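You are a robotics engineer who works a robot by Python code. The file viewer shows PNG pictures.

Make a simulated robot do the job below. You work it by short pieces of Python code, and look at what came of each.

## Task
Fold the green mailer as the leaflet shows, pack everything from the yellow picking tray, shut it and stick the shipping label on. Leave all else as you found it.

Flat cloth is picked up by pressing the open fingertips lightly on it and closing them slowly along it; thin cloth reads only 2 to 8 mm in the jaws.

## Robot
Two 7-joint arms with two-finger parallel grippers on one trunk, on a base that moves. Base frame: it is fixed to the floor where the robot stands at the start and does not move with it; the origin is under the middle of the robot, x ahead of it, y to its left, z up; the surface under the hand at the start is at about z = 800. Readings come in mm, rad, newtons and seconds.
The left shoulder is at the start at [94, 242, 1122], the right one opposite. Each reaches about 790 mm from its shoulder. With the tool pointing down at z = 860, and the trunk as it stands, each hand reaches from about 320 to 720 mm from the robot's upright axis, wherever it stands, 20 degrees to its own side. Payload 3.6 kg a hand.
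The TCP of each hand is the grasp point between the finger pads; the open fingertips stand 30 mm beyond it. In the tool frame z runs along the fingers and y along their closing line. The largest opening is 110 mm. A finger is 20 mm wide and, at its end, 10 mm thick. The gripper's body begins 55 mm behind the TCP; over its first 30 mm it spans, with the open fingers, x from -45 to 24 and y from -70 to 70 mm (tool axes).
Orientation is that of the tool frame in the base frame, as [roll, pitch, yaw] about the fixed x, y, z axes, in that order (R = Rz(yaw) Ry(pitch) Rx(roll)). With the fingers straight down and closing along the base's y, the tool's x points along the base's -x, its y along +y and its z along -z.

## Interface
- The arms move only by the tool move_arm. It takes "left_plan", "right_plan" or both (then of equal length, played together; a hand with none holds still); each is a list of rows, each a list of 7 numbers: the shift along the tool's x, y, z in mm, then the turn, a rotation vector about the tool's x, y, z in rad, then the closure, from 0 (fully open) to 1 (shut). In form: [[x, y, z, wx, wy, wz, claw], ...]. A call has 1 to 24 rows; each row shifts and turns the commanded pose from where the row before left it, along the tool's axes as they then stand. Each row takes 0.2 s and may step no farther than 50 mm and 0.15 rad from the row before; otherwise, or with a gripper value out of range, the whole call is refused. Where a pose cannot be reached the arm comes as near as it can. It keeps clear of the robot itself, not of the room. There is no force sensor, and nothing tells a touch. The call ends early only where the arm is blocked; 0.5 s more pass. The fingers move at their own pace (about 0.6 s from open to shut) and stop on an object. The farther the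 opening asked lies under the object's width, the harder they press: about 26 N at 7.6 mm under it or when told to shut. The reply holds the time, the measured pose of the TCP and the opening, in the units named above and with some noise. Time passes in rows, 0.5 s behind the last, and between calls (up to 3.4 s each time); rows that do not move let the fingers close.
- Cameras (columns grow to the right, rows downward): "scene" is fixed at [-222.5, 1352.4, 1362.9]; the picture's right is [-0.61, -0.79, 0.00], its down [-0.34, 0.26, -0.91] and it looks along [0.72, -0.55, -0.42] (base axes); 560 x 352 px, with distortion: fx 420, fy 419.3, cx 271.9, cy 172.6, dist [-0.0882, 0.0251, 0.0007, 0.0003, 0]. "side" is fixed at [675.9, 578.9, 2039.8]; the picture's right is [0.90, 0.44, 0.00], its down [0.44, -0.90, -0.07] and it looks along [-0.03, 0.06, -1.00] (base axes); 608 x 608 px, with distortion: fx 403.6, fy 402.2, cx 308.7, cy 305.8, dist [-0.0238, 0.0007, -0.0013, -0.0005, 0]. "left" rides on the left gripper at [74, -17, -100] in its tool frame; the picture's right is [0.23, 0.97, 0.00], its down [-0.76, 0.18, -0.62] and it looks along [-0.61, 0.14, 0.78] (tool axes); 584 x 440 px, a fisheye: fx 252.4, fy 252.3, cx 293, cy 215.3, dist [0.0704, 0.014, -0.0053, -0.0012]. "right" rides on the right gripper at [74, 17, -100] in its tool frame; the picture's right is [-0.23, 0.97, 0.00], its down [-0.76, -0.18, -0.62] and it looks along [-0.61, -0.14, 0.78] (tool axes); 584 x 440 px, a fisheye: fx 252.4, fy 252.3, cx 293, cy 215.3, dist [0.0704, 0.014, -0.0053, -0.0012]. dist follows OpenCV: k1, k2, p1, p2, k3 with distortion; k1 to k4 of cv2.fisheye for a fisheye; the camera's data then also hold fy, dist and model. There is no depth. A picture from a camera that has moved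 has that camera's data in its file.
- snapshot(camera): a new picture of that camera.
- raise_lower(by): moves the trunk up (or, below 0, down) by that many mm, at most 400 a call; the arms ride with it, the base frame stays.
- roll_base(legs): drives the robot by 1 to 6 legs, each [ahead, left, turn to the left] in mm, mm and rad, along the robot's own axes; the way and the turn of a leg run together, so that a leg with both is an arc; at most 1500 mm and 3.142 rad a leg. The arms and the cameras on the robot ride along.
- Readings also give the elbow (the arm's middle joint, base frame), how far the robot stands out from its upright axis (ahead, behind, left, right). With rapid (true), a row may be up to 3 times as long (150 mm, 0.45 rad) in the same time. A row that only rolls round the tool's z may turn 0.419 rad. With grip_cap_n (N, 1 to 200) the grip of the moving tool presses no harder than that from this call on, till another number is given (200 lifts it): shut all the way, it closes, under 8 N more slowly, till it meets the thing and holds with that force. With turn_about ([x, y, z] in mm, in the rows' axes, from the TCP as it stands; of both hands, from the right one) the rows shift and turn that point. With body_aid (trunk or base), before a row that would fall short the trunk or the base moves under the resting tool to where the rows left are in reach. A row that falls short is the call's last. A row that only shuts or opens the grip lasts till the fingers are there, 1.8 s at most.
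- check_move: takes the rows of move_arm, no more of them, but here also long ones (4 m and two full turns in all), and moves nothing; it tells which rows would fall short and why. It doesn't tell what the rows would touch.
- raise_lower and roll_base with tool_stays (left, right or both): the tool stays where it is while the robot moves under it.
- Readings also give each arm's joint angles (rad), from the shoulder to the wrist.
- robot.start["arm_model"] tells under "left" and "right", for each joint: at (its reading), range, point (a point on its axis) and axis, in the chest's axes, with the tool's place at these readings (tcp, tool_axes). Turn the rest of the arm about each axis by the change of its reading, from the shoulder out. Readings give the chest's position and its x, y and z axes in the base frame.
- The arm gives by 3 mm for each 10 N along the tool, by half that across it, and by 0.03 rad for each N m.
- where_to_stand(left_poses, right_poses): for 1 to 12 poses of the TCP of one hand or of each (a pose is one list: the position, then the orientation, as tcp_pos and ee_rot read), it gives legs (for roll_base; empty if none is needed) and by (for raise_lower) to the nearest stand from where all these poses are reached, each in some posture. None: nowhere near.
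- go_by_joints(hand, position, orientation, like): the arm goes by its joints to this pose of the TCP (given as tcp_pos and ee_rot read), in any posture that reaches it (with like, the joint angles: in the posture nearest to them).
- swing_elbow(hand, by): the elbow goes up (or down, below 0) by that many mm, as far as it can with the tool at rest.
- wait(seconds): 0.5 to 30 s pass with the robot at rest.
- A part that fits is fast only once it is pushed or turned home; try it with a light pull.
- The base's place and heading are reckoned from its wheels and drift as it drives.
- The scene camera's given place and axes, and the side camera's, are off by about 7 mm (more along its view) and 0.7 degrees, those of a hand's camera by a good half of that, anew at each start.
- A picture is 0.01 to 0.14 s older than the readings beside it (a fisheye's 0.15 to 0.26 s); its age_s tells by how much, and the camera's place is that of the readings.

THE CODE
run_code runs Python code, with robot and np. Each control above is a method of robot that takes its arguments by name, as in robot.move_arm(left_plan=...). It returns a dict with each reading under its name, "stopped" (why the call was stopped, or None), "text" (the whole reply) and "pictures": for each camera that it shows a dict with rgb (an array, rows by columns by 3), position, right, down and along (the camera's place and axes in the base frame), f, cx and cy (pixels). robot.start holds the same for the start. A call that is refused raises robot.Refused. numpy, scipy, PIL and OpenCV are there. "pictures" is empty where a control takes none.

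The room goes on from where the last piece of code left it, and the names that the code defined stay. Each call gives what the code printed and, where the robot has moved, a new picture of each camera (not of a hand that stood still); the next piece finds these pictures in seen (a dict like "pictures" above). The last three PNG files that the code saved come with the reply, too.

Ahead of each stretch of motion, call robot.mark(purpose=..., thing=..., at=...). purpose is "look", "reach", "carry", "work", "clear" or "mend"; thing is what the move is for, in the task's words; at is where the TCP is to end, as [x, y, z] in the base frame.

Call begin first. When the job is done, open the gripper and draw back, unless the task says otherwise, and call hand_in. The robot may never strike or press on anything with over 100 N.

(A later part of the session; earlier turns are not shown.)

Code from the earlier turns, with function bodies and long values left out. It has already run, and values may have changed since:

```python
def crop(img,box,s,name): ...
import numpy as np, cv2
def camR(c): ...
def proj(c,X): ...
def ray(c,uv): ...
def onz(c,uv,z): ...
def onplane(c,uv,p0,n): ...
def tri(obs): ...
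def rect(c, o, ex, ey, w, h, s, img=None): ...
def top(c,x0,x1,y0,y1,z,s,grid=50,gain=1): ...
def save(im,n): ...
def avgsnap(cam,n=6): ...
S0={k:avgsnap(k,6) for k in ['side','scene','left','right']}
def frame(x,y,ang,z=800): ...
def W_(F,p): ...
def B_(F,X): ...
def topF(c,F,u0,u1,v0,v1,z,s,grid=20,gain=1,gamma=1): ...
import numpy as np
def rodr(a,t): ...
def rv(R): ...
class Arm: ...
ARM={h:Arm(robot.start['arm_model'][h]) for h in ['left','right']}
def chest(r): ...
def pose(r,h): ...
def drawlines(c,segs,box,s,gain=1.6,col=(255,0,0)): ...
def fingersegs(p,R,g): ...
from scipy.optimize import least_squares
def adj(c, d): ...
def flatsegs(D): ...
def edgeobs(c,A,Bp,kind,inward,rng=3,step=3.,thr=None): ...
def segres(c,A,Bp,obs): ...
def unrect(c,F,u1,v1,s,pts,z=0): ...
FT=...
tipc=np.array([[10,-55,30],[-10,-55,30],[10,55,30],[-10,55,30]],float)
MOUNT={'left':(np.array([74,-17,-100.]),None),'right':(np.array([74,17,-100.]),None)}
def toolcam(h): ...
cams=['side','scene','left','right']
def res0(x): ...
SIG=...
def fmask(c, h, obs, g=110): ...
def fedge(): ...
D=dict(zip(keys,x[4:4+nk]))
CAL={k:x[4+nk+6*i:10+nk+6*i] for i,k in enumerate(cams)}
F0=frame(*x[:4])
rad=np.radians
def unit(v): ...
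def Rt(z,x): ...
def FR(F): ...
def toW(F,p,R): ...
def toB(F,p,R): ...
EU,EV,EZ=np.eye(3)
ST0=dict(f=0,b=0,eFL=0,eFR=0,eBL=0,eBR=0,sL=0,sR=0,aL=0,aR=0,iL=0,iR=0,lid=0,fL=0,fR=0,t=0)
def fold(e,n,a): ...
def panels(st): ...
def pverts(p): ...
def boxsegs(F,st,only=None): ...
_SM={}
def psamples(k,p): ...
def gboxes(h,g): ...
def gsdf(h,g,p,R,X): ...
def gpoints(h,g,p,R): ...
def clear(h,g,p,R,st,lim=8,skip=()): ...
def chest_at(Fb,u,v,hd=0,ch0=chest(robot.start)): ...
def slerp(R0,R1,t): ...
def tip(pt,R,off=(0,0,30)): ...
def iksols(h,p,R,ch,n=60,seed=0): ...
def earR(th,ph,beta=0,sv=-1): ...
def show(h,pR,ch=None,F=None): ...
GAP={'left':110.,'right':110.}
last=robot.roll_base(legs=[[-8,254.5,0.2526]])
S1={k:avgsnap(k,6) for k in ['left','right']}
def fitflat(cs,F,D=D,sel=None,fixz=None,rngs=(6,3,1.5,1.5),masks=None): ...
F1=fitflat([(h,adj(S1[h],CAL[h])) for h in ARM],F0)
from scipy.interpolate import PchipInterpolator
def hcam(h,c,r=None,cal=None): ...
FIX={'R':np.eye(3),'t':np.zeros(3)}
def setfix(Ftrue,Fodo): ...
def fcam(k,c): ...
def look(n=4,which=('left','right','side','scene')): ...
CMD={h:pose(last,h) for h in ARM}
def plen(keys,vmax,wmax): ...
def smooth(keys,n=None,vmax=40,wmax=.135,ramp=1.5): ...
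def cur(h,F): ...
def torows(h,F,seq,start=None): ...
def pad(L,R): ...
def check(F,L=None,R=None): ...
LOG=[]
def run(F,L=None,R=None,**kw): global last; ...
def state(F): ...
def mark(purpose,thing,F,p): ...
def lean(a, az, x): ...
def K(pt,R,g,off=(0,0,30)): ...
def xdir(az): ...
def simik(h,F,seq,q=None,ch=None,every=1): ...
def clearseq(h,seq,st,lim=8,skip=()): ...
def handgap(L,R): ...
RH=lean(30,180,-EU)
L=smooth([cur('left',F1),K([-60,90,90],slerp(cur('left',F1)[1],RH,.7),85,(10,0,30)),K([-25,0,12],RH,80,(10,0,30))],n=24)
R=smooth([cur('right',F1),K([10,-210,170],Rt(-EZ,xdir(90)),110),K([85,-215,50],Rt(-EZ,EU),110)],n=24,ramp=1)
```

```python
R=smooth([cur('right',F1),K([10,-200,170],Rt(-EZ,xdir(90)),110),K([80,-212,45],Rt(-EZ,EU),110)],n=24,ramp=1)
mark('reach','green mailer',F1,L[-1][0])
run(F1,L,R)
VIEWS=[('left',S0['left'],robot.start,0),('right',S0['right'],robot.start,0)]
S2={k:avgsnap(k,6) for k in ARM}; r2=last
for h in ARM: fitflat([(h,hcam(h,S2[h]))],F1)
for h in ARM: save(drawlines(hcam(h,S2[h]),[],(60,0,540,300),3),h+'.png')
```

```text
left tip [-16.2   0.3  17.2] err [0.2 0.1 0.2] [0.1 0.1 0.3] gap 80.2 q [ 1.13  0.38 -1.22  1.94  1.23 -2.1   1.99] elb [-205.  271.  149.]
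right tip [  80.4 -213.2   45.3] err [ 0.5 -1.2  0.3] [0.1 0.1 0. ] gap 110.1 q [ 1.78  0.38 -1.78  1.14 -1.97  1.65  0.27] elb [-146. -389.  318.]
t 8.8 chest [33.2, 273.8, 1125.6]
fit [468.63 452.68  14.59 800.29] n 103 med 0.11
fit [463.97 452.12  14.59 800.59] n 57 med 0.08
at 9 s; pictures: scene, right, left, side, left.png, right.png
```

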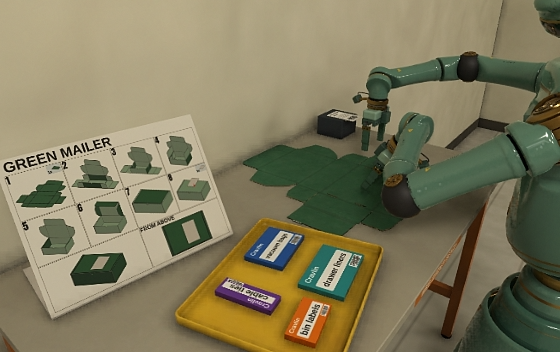

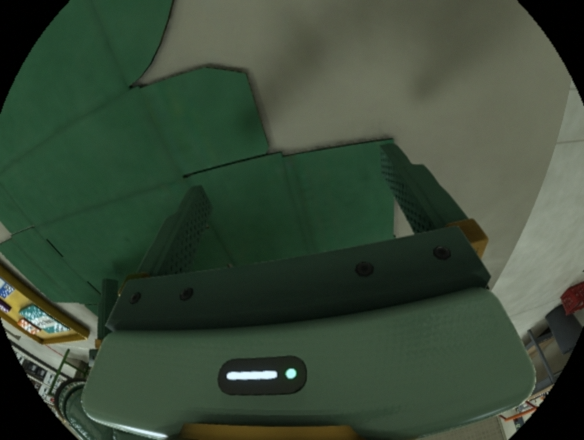

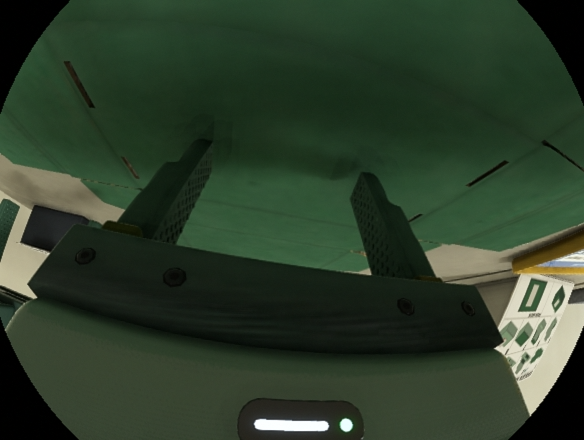

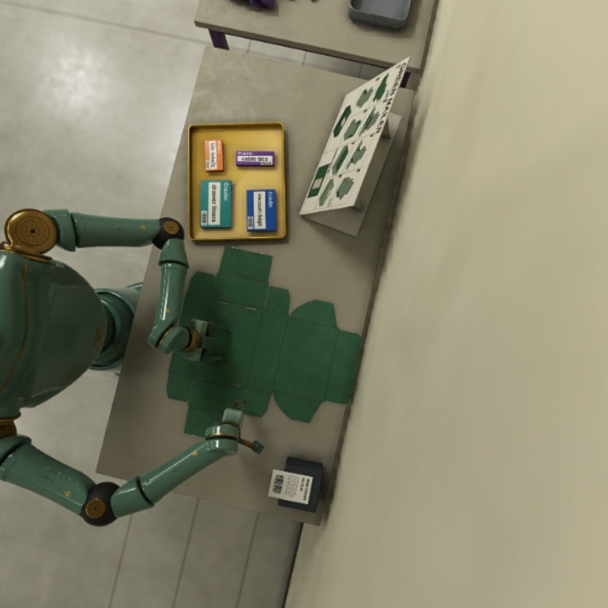

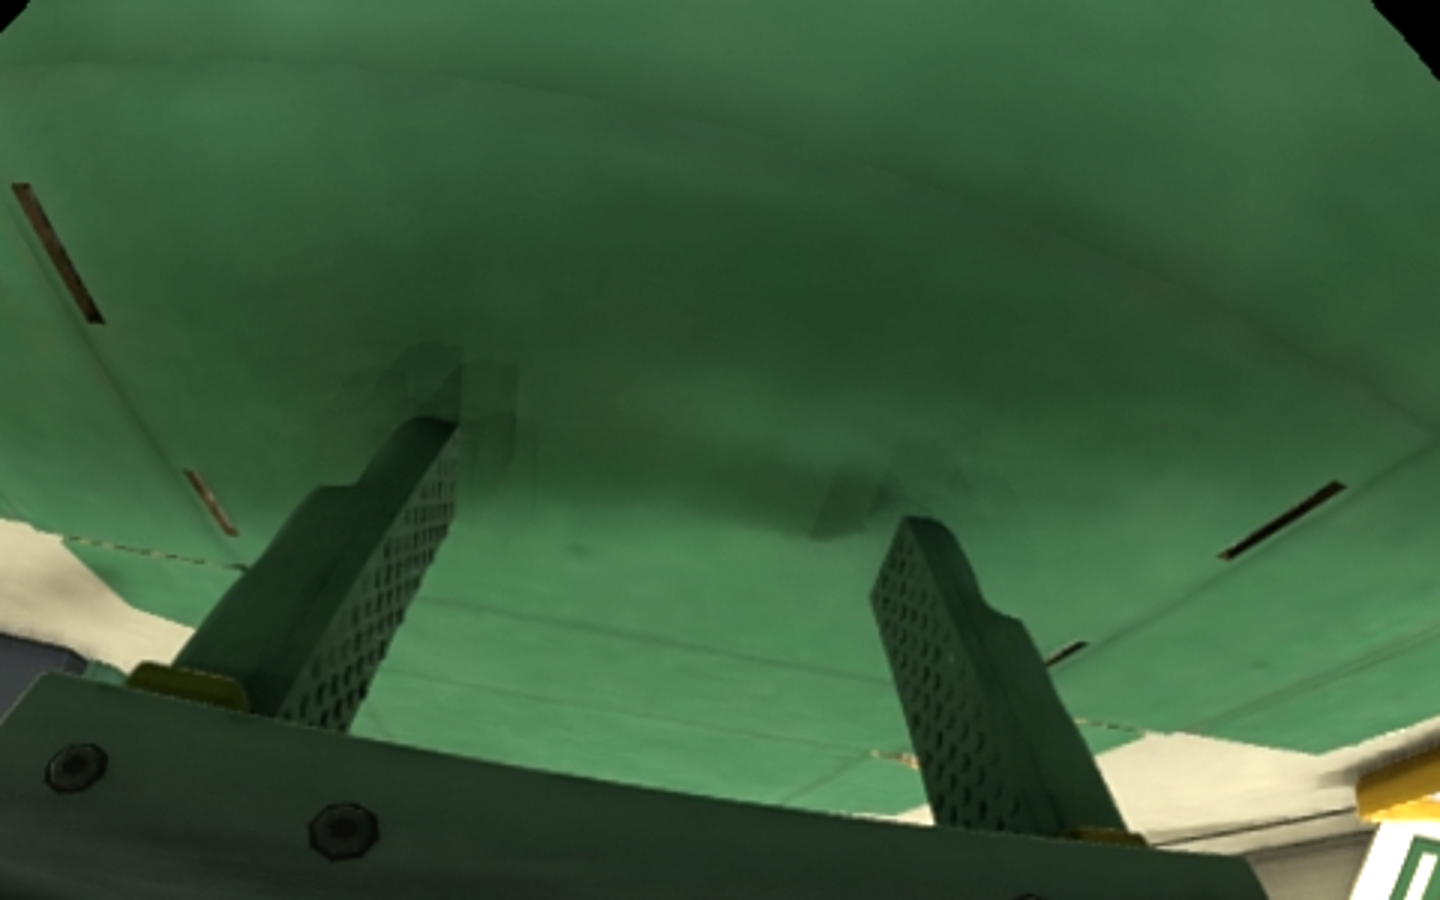

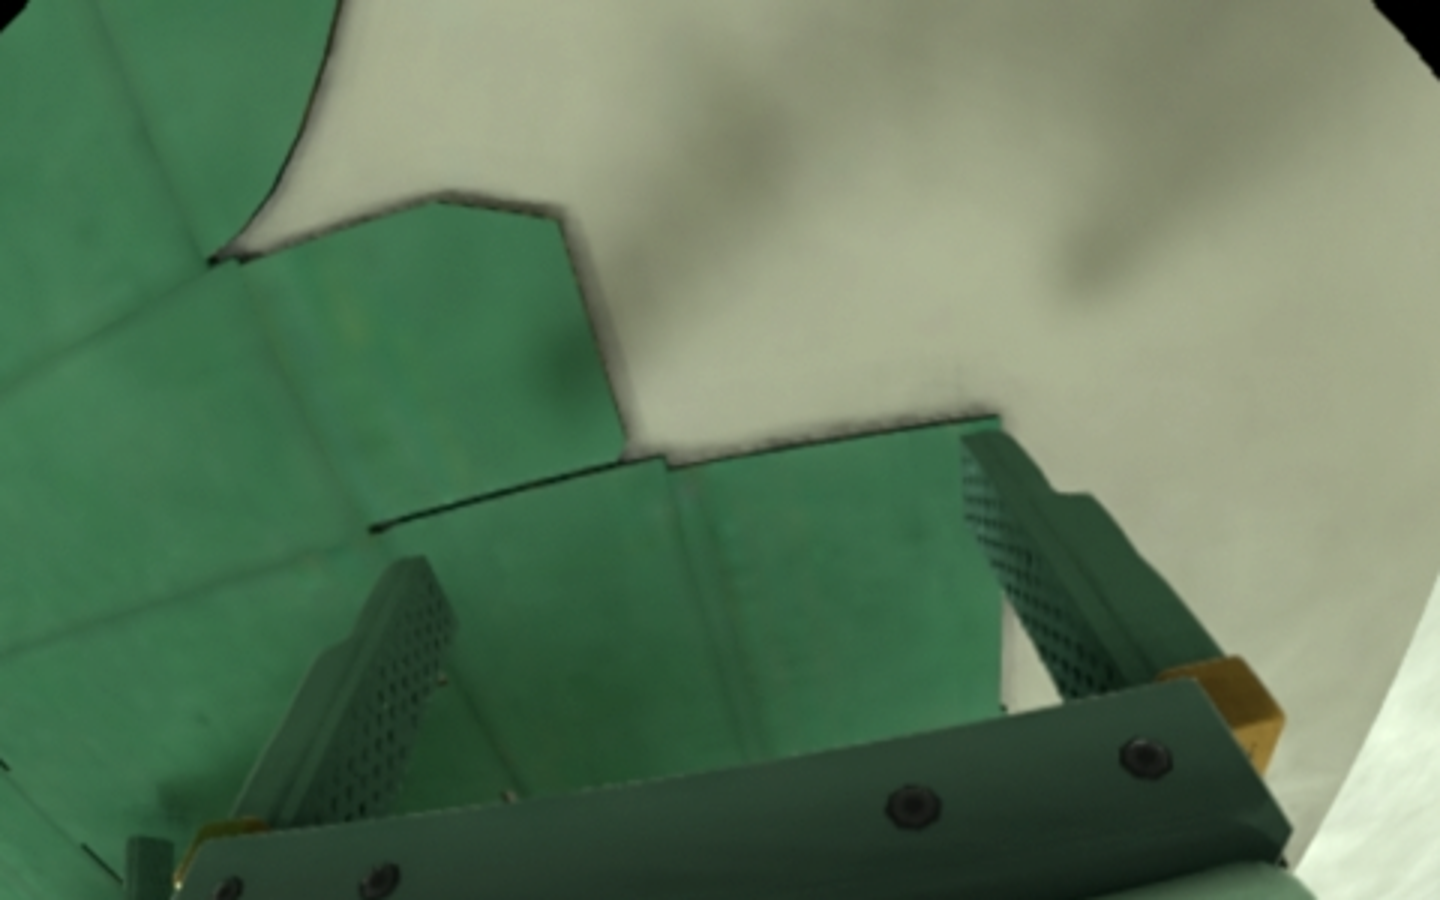

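```python
BODYM={}
for h,poly in {'left':[(0,235),(75,220),(150,230),(290,255),(392,273),(480,280),(510,350),(584,440),(0,440)],'right':[(0,440),(100,275),(195,268),(410,230),(460,222),(490,218),(500,290),(584,440)]}.items():
    m=np.zeros((440,584),np.uint8); cv2.fillPoly(m,[np.array(poly,np.int32)],1); BODYM[h]=m
def gmask(h,g):
    m=BODYM[h].copy(); c=adj(toolcam(h),CAL[h])
    for k,(cc,e) in gboxes(h,g).items():
        if k[:3] in('tip','fin'):
            G=np.array(cc)+np.array(np.meshgrid([-1,1],[-1,1],[-1,0,1])).reshape(3,-1).T*np.array(e); q=proj(c,G); q=q[q[:,0]>-5000]
            cv2.fillConvexPoly(m,cv2.convexHull(q.astype(np.int32)),1)
    Y,X=np.mgrid[:440,:584]; m|=(np.hypot(X-293,Y-215)>292).astype(np.uint8)
    return cv2.dilate(m,np.ones((7,7)))>0
ANG=['f','b','eFL','eFR','eBL','eBR','sL','sR','iL','iR','lid','fL','fR','t']
def hgt(u,v,mid,a):
    S='L' if mid[1]>0 else 'R'; av=abs(v); z=0
    if mid[0]<-83: z=a['f']*(-u-82)+(a['eF'+S]*(av-122.6) if abs(mid[1])>124 else 0)
    elif mid[0]>83:
        z=a['b']*(u-82)
        if mid[0]<162: z+=a['eB'+S]*(av-122.6) if abs(mid[1])>124 else 0
        else: z+=a['lid']*(u-162.6)+(a['f'+S]*(av-114.5) if abs(mid[1])>116 else 0)+(a['t']*(u-322.3) if mid[0]>325 else 0)
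    elif abs(mid[1])>126: z=a['s'+S]*(av-125.5)+(a['i'+S]*(av-211) if abs(mid[1])>215 else 0)
    return z*np.pi/180
_fs=flatsegs
def flatsegs2(D):
    S=_fs(D)
    def add(a,b,k): S.append((a,b,k)); S.append(((b[0],-b[1]),(a[0],-a[1]),k))
    add((-D['Ut0'],128),(-D['Ut1'],172),-1); add((D['Ut0'],128),(D['Ut1'],172),1)
    add((-D['Uc0'],180),(-D['Uc1'],196),-1); add((D['Uc0'],180),(D['Uc1'],196),1)
    add((-70,D['Vo']),(70,D['Vo']),0); add((-70,D['Vo2']),(70,D['Vo2']),0)
    return [(b,a,1) if k<0 else (a,b,k) for a,b,k in S]
Dp=dict(D,Ut0=159.5,Ut1=156.5,Uc0=154,Uc1=145,Vo=208.5,Vo2=215); keys=list(Dp); nk=len(keys)
r1=LOG[0][1] if False else None
r1={'left_tcp_pos':[211.9,657.5,1047.0],'left_ee_rot':[-3.141,0,-2.88],'right_tcp_pos':[388.2,372.2,1085.2],'right_ee_rot':[3.141,-0.002,-2.88],'left_finger_gap':110,'right_finger_gap':110}
VW=[('side',S0['side'],None,0),('scene',S0['scene'],None,0)]+[(h,S[h],r,f) for S,r,f in((S0,robot.start,0),(S1,r1,1),(S2,r2,1)) for h in ARM]
x=np.r_[F0['o'][:2],F0['ang'],F1['o'][:2],F1['ang'],799,[Dp[k] for k in keys],np.zeros(len(ANG)),np.concatenate([CAL[k] for k in cams]),np.zeros(6*6)]
def unpack(x):
    Fs=[frame(*x[:3],x[6]),frame(*x[3:6],x[6])]; D=dict(zip(keys,x[7:7+nk])); a=dict(zip(ANG,x[7+nk:7+nk+14])); i=21+nk
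    cal={k:x[i+6*j:i+6*j+6] for j,k in enumerate(cams)}; nz=x[i+24:].reshape(6,6)
    cs=[adj(c,cal[k]) if r is None else adj(hcam(k,c,r,cal[k]),nz[j-2]) for j,(k,c,r,f) in enumerate(VW)]
    S=[(np.array([*p,hgt(*p,m,a)]),np.array([*q,hgt(*q,m,a)]),kd) for p,q,kd in flatsegs2(D) for m in [(np.array(p)+q)/2]]
    return Fs,D,a,cal,nz,cs,S
FT2=np.array([[458,422],[455,520],[906,518],[870,596]])/3+[60,0]-.5
for it,rng in enumerate((7,3,1.5,1.5)):
    Fs,Dp2,a,cal,nz,cs,S=unpack(x); O=[]
    for j,(k,c0,r,f) in enumerate(VW):
        m=gmask(k,r[k+'_finger_gap']) if r else None
        for i,(p,q,kd) in enumerate(S):
            if kd==0 and rng>2: continue
            A,Bp=W_(Fs[f],p),W_(Fs[f],q); ob=edgeobs(cs[j],A,Bp,kd,np.cross(EZ,unit(Bp-A)),rng=rng if j>5 else min(rng,2))
            if len(ob) and m is not None: ob=ob[~m[ob[:,1].round().astype(int),ob[:,0].round().astype(int)]]
            if len(ob): O.append((j,i,ob,ray(c0,ob)@camR(c0).T))
    def res(x):
        Fs,D_,a,cal,nz,cs,S=unpack(x); o=[(x[7:7+nk]-[Dp[k] for k in keys])/5,x[7+nk:21+nk]/3,(nz/[.5,.5,.5,.001,.001,.001]).ravel()]+[cal[k]/SIG[k] for k in cams]
        for j,i,ob,rc in O:
            c=cs[j]; Fx=Fs[VW[j][3]]; n=np.cross(W_(Fx,S[i][0])-c['position'],W_(Fx,S[i][1])-c['position']); o.append(rc@(camR(c)@n)/np.linalg.norm(n)*c['f']/.5)
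        for h in ARM: o.append(((proj(adj(toolcam(h),cal[h]),tipc)-FT[h])/.7).ravel())
        o.append(((proj(adj(toolcam('left'),cal['left']),tipc*[1,40.1/55,1])-FT2)/.7).ravel())
        return np.concatenate(o)
    s=least_squares(res,x,x_scale='jac',loss='soft_l1',max_nfev=12); x=s.x; print(x[:7],s.cost,len(s.fun))
Fs,Dp2,a,cal,nz,cs,S=unpack(x); sd=np.sqrt(np.diag(np.linalg.inv(s.jac.T@s.jac)))
print({k:round(float(v),1) for k,v in Dp2.items()}); print({k:(round(float(v),1),round(float(e),1)) for (k,v),e in zip(a.items(),sd[7+nk:])}); print(sd[:7])
np.set_printoptions(precision=3); print(cal); print(nz); print(s.fun[-24:]*.7); np.set_printoptions(precision=2)
```

```text
[468.61 440.71  14.16 467.82 450.7   14.51 799.59] 40.297522083134155 943
[468.19 440.37  14.14 467.35 450.6   14.51 799.54] 36.59062658017156 945
[467.9  439.85  14.16 467.23 450.61  14.51 800.76] 147.52804518940127 1574
[468.14 440.33  14.15 467.38 450.75  14.5  800.16] 152.16174672970055 1597
{'A': 82.0, 'Uf': 161.5, 'Vw': 122.0, 'Vs': 125.2, 'Ve': 199.2, 'Vo': 206.6, 'Vi': 291.8, 'Ai0': 78.0, 'Ai1': 75.5, 'Ub': 161.3, 'Vl': 114.0, 'Vf': 185.3, 'Ul': 320.9, 'Ut': 396.4, 'Vt': 109.0, 'Uh': 81.2, 'Uk': 311.3, 'Uk2': 291.5, 'Ut0': 159.2, 'Ut1': 156.1, 'Uc0': 153.3, 'Uc1': 145.3, 'Vo2': 213.5}
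{'f': (-0.0, 0.3), 'b': (0.1, 0.2), 'eFL': (0.3, 0.3), 'eFR': (0.1, 0.3), 'eBL': (0.0, 0.3), 'eBR': (0.1, 0.2), 'sL': (0.1, 0.1), 'sR': (0.0, 0.2), 'iL': (-0.1, 0.2), 'iR': (0.1, 0.3), 'lid': (-0.1, 0.3), 'fL': (0.2, 0.7), 'fR': (0.1, 0.9), 't': (-0.4, 0.6)}
[0.81 0.86 0.09 0.42 0.42 0.08 0.6 ]
{'side': array([ 0.611,  5.037,  2.732, -0.002, -0.001,  0.002]), 'scene': array([ 8.42 ,  5.214,  8.236, -0.002,  0.014, -0.004]), 'left': array([ 3.899,  2.213, 14.044,  0.001, -0.001,  0.001]), 'right': array([ 1.725,  0.213, -0.843, -0.002,  0.001,  0.01 ])}
[[-0.725  0.374 -0.06  -0.001 -0.     0.   ]
 [ 0.428 -0.659 -0.085  0.001  0.    -0.001]
 [ 0.41   0.021 -0.115  0.    -0.    -0.001]
 [ 0.481  0.114  0.116 -0.     0.    -0.   ]
 [-0.758 -0.651 -0.704  0.     0.     0.   ]
 [-0.014 -0.241 -0.293  0.     0.     0.002]]
[ 0.347 -0.636  0.555 -0.309  0.326 -0.71  -0.471  2.067  0.094  0.057 -0.283  0.699 -0.135  0.519 -0.758 -0.35   1.313  0.341  0.229  0.77  -0.424 -1.191
 -0.839  1.787]
at 9 s; pictures: none, as the robot has not moved
```

```python
CAL=cal; D=Dp2; F0,F1=Fs; setfix(F0,F1); flatsegs=flatsegs2
def fmask(c,h,obs,g=None):
    if h not in ARM or len(obs)==0: return obs
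    if '_m' not in c: c['_m']=gmask(h,last[h+'_finger_gap'])
    return obs[~c['_m'][obs[:,1].round().astype(int),obs[:,0].round().astype(int)]]
ZH=-1.0
def panels(st):
    s={**ST0,**st}; P={}; z=np.array([0,0,ZH])
    P['base']=(z,EU,EV,EZ,[(-81.3,-125.2),(81.3,-125.2),(81.3,125.2),(-81.3,125.2)])
    for w,W,sg in (('f','F',-1),('b','B',1)):
        e,n=fold(sg*EU,EZ,s[w]); o=z+sg*81.3*EU
        P[w]=(o,e,EV,n,[(0,-122),(80.2,-122),(80.2,122),(0,122)])
        for S,sv in (('L',1),('R',-1)):
            e2,n2=fold(sv*EV,n,s['e'+W+S])
            P['e'+W+S]=(o+sv*122*EV,e2,e,n2,[(0,2.5),(73,2.5),(77.2,6),(77.2,62.5),(53,74.7),(0,78.3)])
        if w=='b':
            o=o+80.2*e; e,n=fold(e,n,s['lid']); P['lid']=(o,e,EV,n,[(0,-114),(159.5,-114),(159.5,114),(0,114)])
            for S,sv in (('L',1),('R',-1)):
                e2,n2=fold(sv*EV,n,s['f'+S]); P['f'+S]=(o+sv*114*EV,e2,e,n2,[(0,4),(16,8),(32,19),(47,35),(60,53),(71.3,73),(71.3,128),(0,154)])
            o=o+159.5*e; e,n=fold(e,n,s['t']); P['t']=(o,e,EV,n,[(0,-110.5),(62,-109),(72,-103),(75.5,-94),(75.5,94),(72,103),(62,109),(0,110.5)])
    for S,sv in (('L',1),('R',-1)):
        e,n=fold(sv*EV,EZ,s['s'+S]); o=z+sv*125.2*EV; P['s'+S]=(o,e,EU,n,[(0,-82),(81.5,-82),(81.5,82),(0,82)])
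        o=o+81.5*e; e,n=fold(e,n,s['a'+S]); P['a'+S]=(o,e,EU,n,[(0,-78),(6.8,-78),(6.8,78),(0,78)])
        o=o+6.8*e; e,n=fold(e,n,s['i'+S]); P['i'+S]=(o,e,EU,n,[(0,-78.2),(78.3,-75.3),(78.3,75.3),(0,78.2)])
    return P
_SM.clear()
def hold(u,v,z,R=RH,g=80): return K([u,v,z],R,g,(10,0,30))
L=smooth([cur('left',F1),hold(-25,0,-2.5)],n=3,ramp=1)+smooth([hold(-25,0,-2.5),hold(-65,-60,-2.5)],n=7,ramp=2)
mark('carry','green mailer',F1,L[-1][0])
run(F1,L)
V=look(); Fg=frame(*W_(F1,[-40,-60,0])[:2],F1['ang'],F1['o'][2])
Fa=fitflat([('side',V['side'])],Fg,D,fixz=F1['o'][2]); print(B_(F1,Fa['o']))
F2=fitflat([(h,V[h]) for h in ARM],Fa,D); print(B_(F1,F2['o']))
save(drawlines(V['right'],boxsegs(F2,{}),(60,0,540,300),3),'a.png')
```

```text
left tip [-55.7 -57.6   9. ] err [0.4 2.3 6.4] [-0.  -0.4  0.5] gap 80.2 q [ 1.08  0.21 -1.3   1.94  1.23 -2.28  2.21] elb [-206.  219.  128.]
right tip [  82.  -213.7   43.6] err [-0.1 -0.7  0.9] [0.  0.1 0. ] gap 110.1 q [ 1.78  0.37 -1.78  1.14 -1.97  1.65  0.27] elb [-142. -391.  316.]
t 11.1 chest [33.0, 273.2, 1126.5]
fit [459.54 379.44  15.87 800.16] n 89 med 0.11
[-25.45 -67.08  -0.  ]
fit [451.97 406.75  15.96 801.94] n 214 med 0.24
[-25.94 -38.74   1.78]
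at 11 s; pictures: scene, left, side, a.png
```

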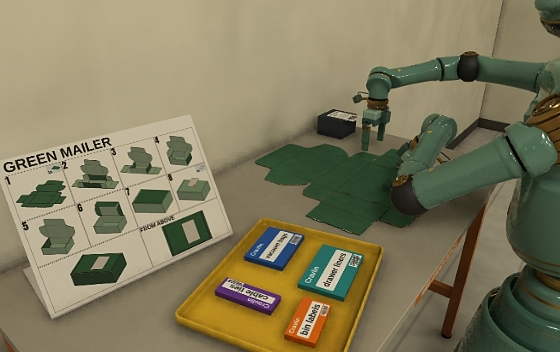

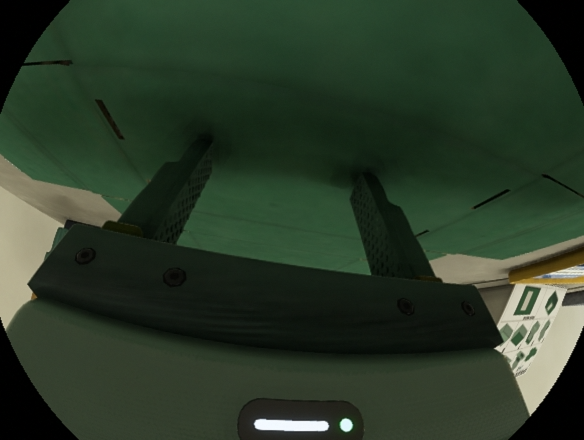

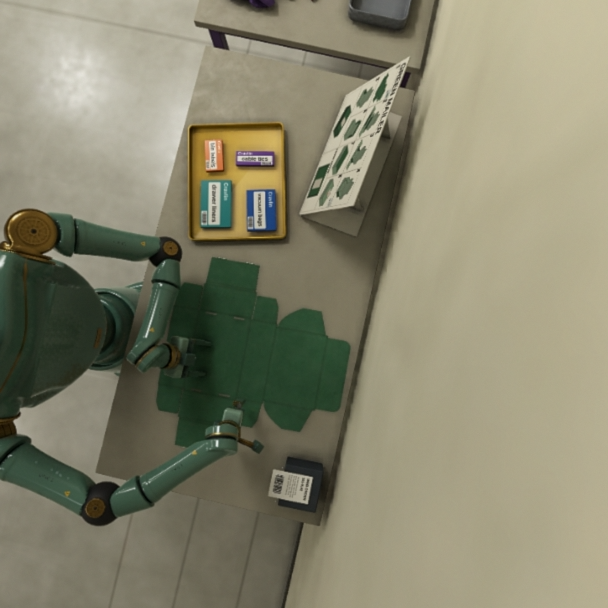

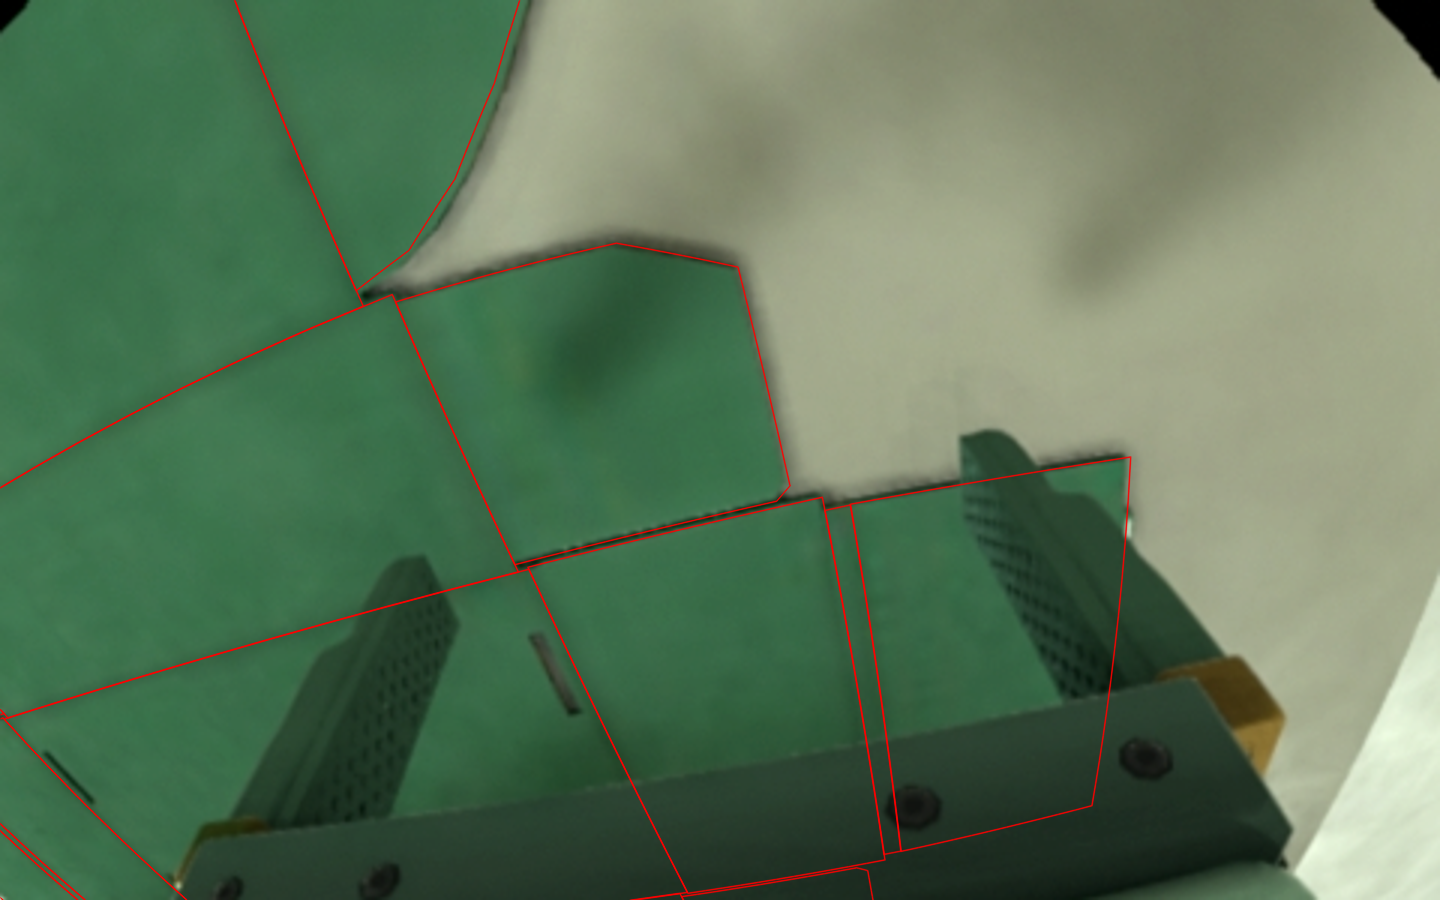

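```python
for h in ARM:
    Fh=fitflat([(h,V[h])],F2,D,rngs=(4,2,1.5)); p,R=toB(Fh,*pose(last,h)); print(h,B_(F2,Fh['o']),p+R@[10,40,30],p+R@[10,-40,30],last[h+'_tcp_pos'],V[h]['position'],seen.get(h,{}).get('position'))
    if h=='left': FL_=Fh
print(last['text'])
save(drawlines(V['left'],boxsegs(FL_,{})+fingersegs(*pose(last,'left'),80.2),(0,0,584,300),2.6,gain=2.2),'a.png')
save(drawlines(V['left'],[],(150,100,420,230),5.5,gain=3.5),'b.png')
```

```text
fit [452.34 407.01  15.94 801.98] n 117 med 0.16
left [0.43 0.15 0.04] [-38.64  21.87   2.07] [-39.92 -58.12   2.11] [413.2, 377.1, 835.0] [317.93 340.33 880.2 ] [307.7 330.5 881.4]
fit [451.48 407.37  15.99 800.08] n 125 med 0.1
right [-0.31  0.73 -1.86] [ 112.65 -218.65   43.69] [ 114.66 -138.67   43.73] [600.3, 264.4, 873.8] [676.71 264.79 974.51] [677.2 266.5 972.5]
time_s: 11.1
left_tcp_pos: [413.2, 377.1, 835.0]
left_ee_rot: [-3.141, 0.531, -2.879]
left_finger_gap: 80.2
left_joint angles: [1.08, 0.211, -1.295, 1.936, 1.225, -2.279, 2.208]
left_elbow: [213.1, 610.7, 927.9]
right_tcp_pos: [600.3, 264.4, 873.8]
right_ee_rot: [-3.141, 0.001, 0.254]
right_finger_gap: 110.1
right_joint angles: [1.78, 0.374, -1.784, 1.141, -1.974, 1.648, 0.271]
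right_elbow: [428.2, 36.6, 1116.0]
left joints allow a turn about the tool's z of: [5.411, -1.396]
trunk travel left (down, up): [-239.0, 524.0]
robot x, y, heading: [-35.9, 256.4, 0.257]
stands out: [721.0, 291.0, 343.0, 402.0]
chest position: [33.0, 273.2, 1126.5]
chest axes: [[0.9452, 0.2522, -0.2072], [-0.2579, 0.9662, -0.0003], [0.2001, 0.0537, 0.9783]]
at 11 s; pictures: a.png, b.png
```

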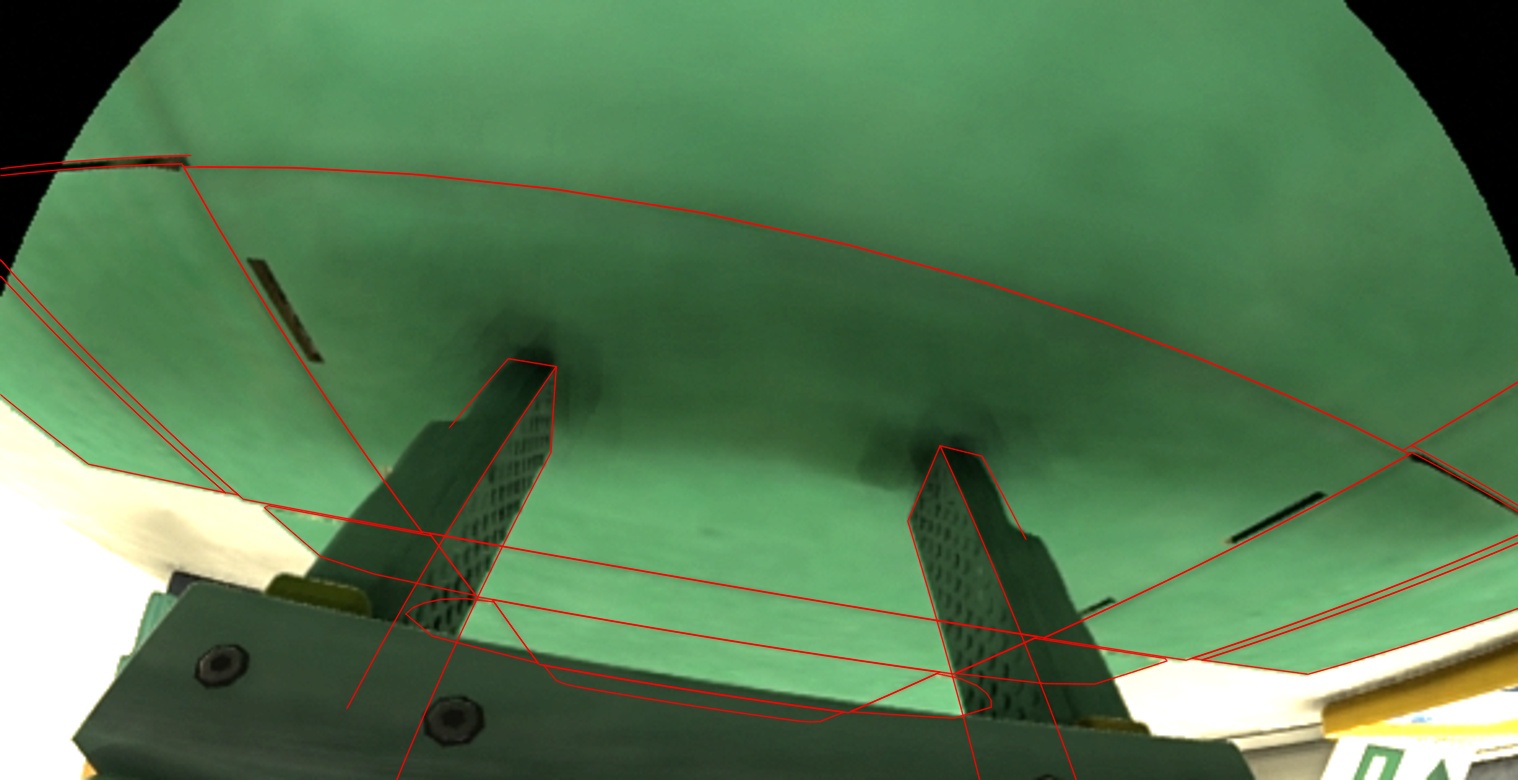

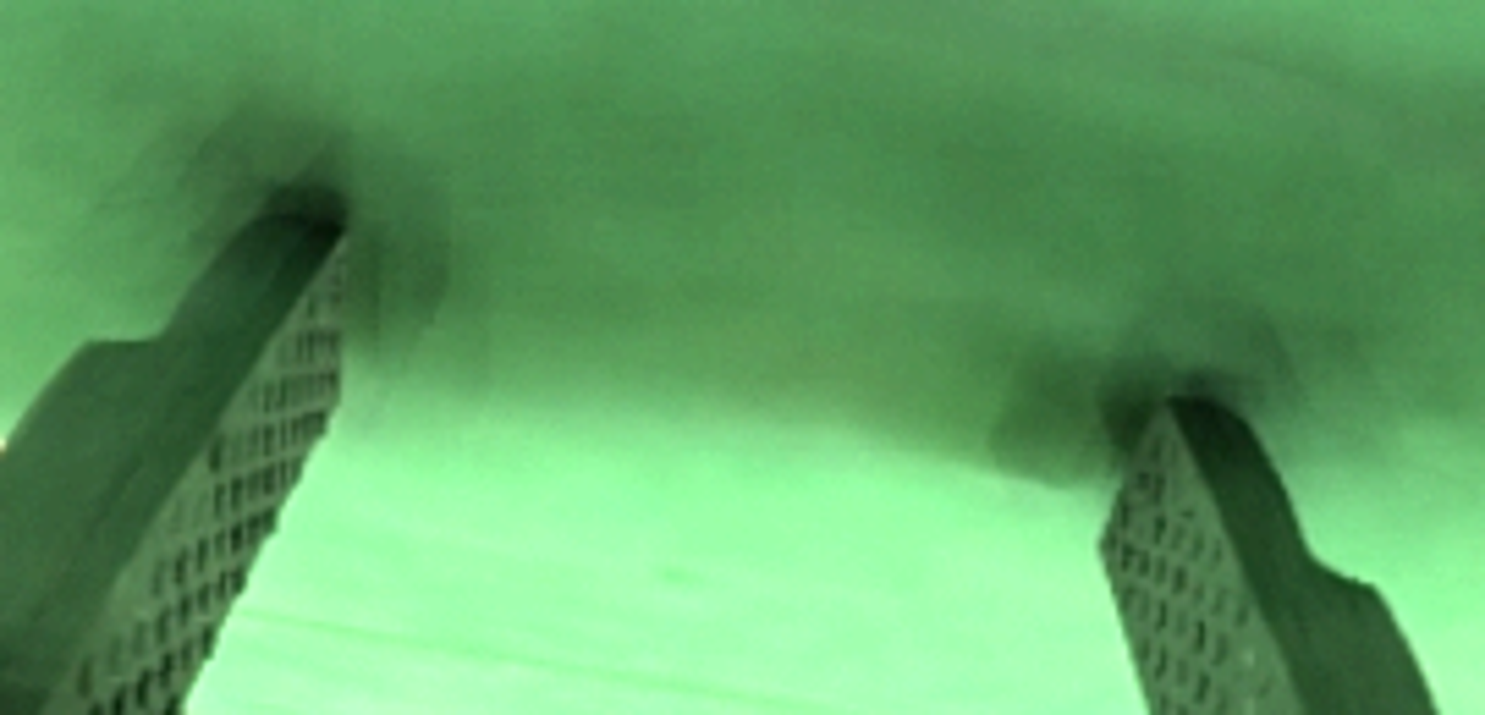

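```python
F2=frame(451.6,407.3,15.97,800.1)
RS=lean(2.5,-90,EU); OT=(0,55,30)
R=smooth([cur('right',F2),K([119,-204,12],RS,110,OT),K([119,-203,-3],RS,110,OT)],n=6,ramp=2)
mark('reach','green mailer',F2,R[-1][0])
run(F2,R=R)
V=look(4,('right',)); Fh=fitflat([('right',V['right'])],F2,D,rngs=(4,2,1.5)); p,Q=toB(Fh,*pose(last,'right')); print(p+Q@OT,p+Q@[0,-55,30])
save(drawlines(V['right'],[],(300,90,460,220),9,gain=2),'a.png')
save(drawlines(V['right'],boxsegs(Fh,{}),(60,0,540,300),3),'b.png')
```

```text
left tip [-30.1 -18.9   8.9] err [0.4 2.1 6.3] [-0.  -0.4  0.5] gap 80.2 q [ 1.08  0.21 -1.3   1.93  1.23 -2.28  2.21] elb [-173.  259.  127.]
right tip [ 118.6 -150.6    2.4] err [-0.5 -2.5  3. ] [-0.  -0.3 -0. ] gap 110.1 q [ 1.68  0.26 -1.76  0.96 -1.95  1.56  0.21] elb [-121. -313.  289.]
t 12.6 chest [32.7, 273.2, 1126.6]
fit [451.66 405.12  15.84 798.94] n 116 med 0.19
[ 119.61 -203.13    1.19] [119.42 -93.23   5.98]
at 13 s; pictures: scene, right, side, a.png, b.png
```

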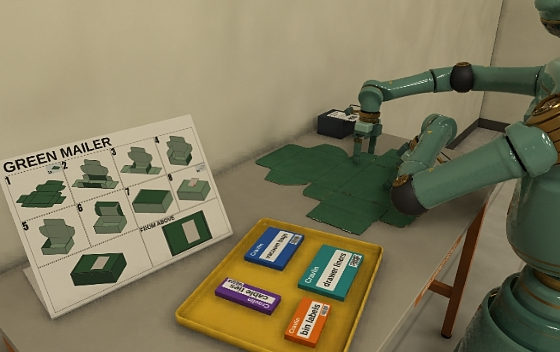

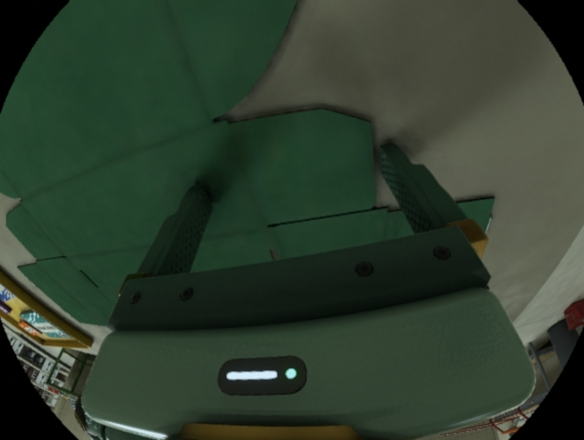

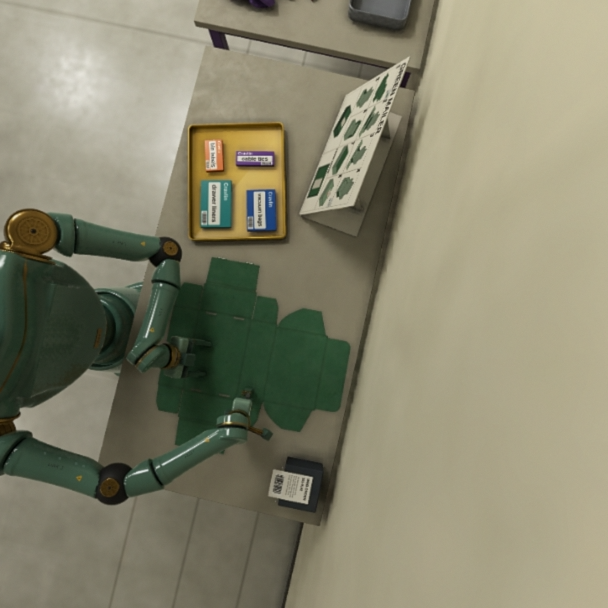

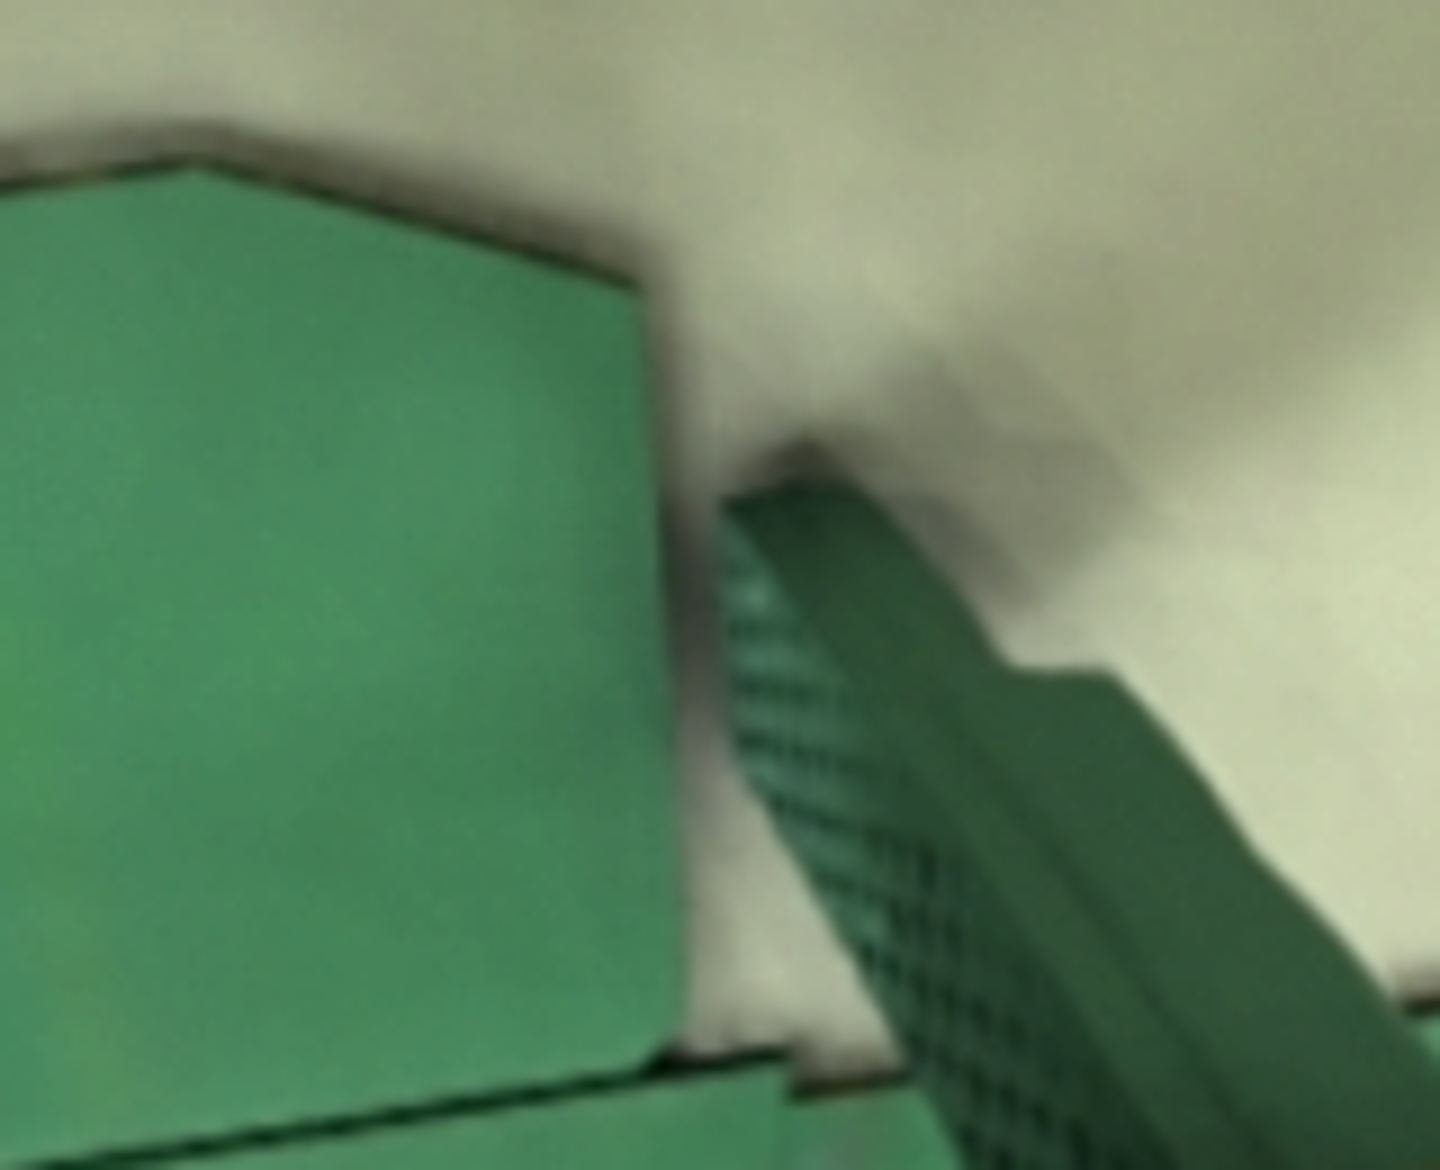

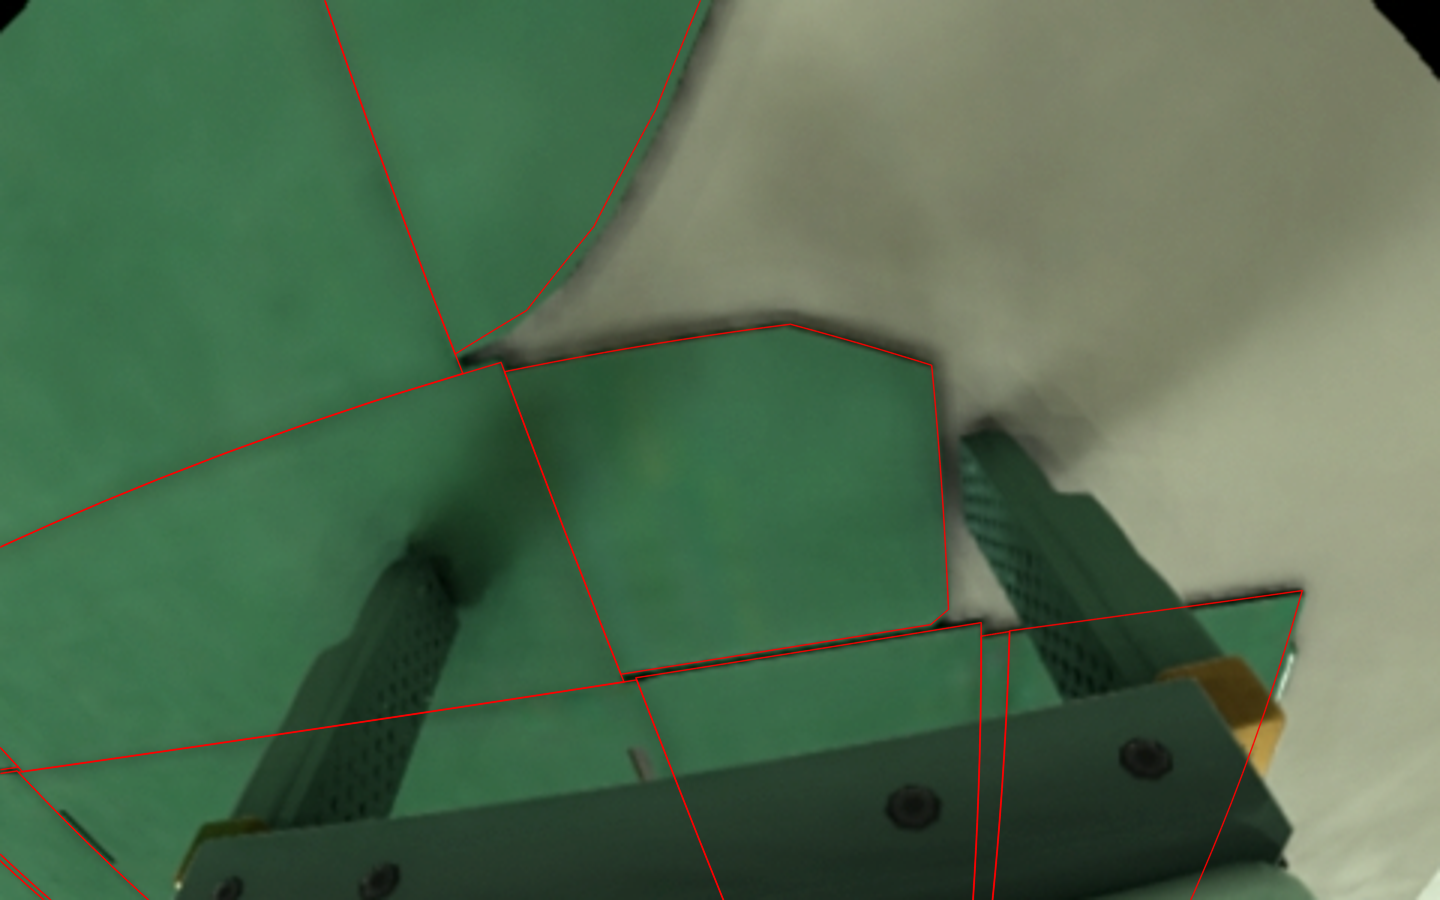

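```python
R=[K([119,-200,-3.8],RS,110,OT),K([119,-196.5,-3.8],RS,110,OT)]
mark('work','green mailer',F2,R[-1][0])
run(F2,R=R)
V=look(4,('right',)); Fh=fitflat([('right',V['right'])],F2,D,rngs=(4,2,1.5)); p,Q=toB(Fh,*pose(last,'right')); print(p+Q@OT,p+Q@[0,-55,30])
def camerr(h,F):
    c=seen[h] if h in seen else None
    c=robot.snapshot(camera=h)['pictures'][h]; p,R=CMD[h]; return FR(F).T@(c['position']-(p+R@MOUNT[h][0]))
print(camerr('right',F2),camerr('left',F2))
save(drawlines(V['right'],[],(300,90,460,220),9,gain=2),'a.png')
```

```text
left tip [-30.2 -20.6   8.2] err [0.4 0.4 5.6] [ 0.  -0.4  0.4] gap 79.9 q [ 1.08  0.21 -1.3   1.93  1.23 -2.28  2.21] elb [-171.  263.  129.]
right tip [ 118.7 -146.4    1.9] err [-0.4 -4.5  3.3] [-0.7 -0.2 -0.3] gap 110.1 q [ 1.68  0.24 -1.76  0.94 -1.96  1.57  0.22] elb [-118. -306.  287.]
t 13.3 chest [32.6, 272.7, 1126.5]
fit [450.82 407.4   15.81 799.64] n 107 med 0.15
[ 119.7  -201.33    0.64] [120.02 -91.39   4.12]
[ 0.98 -3.02  5.27] [0.77 0.34 3.16]
at 13 s; pictures: scene, right, side, a.png
```

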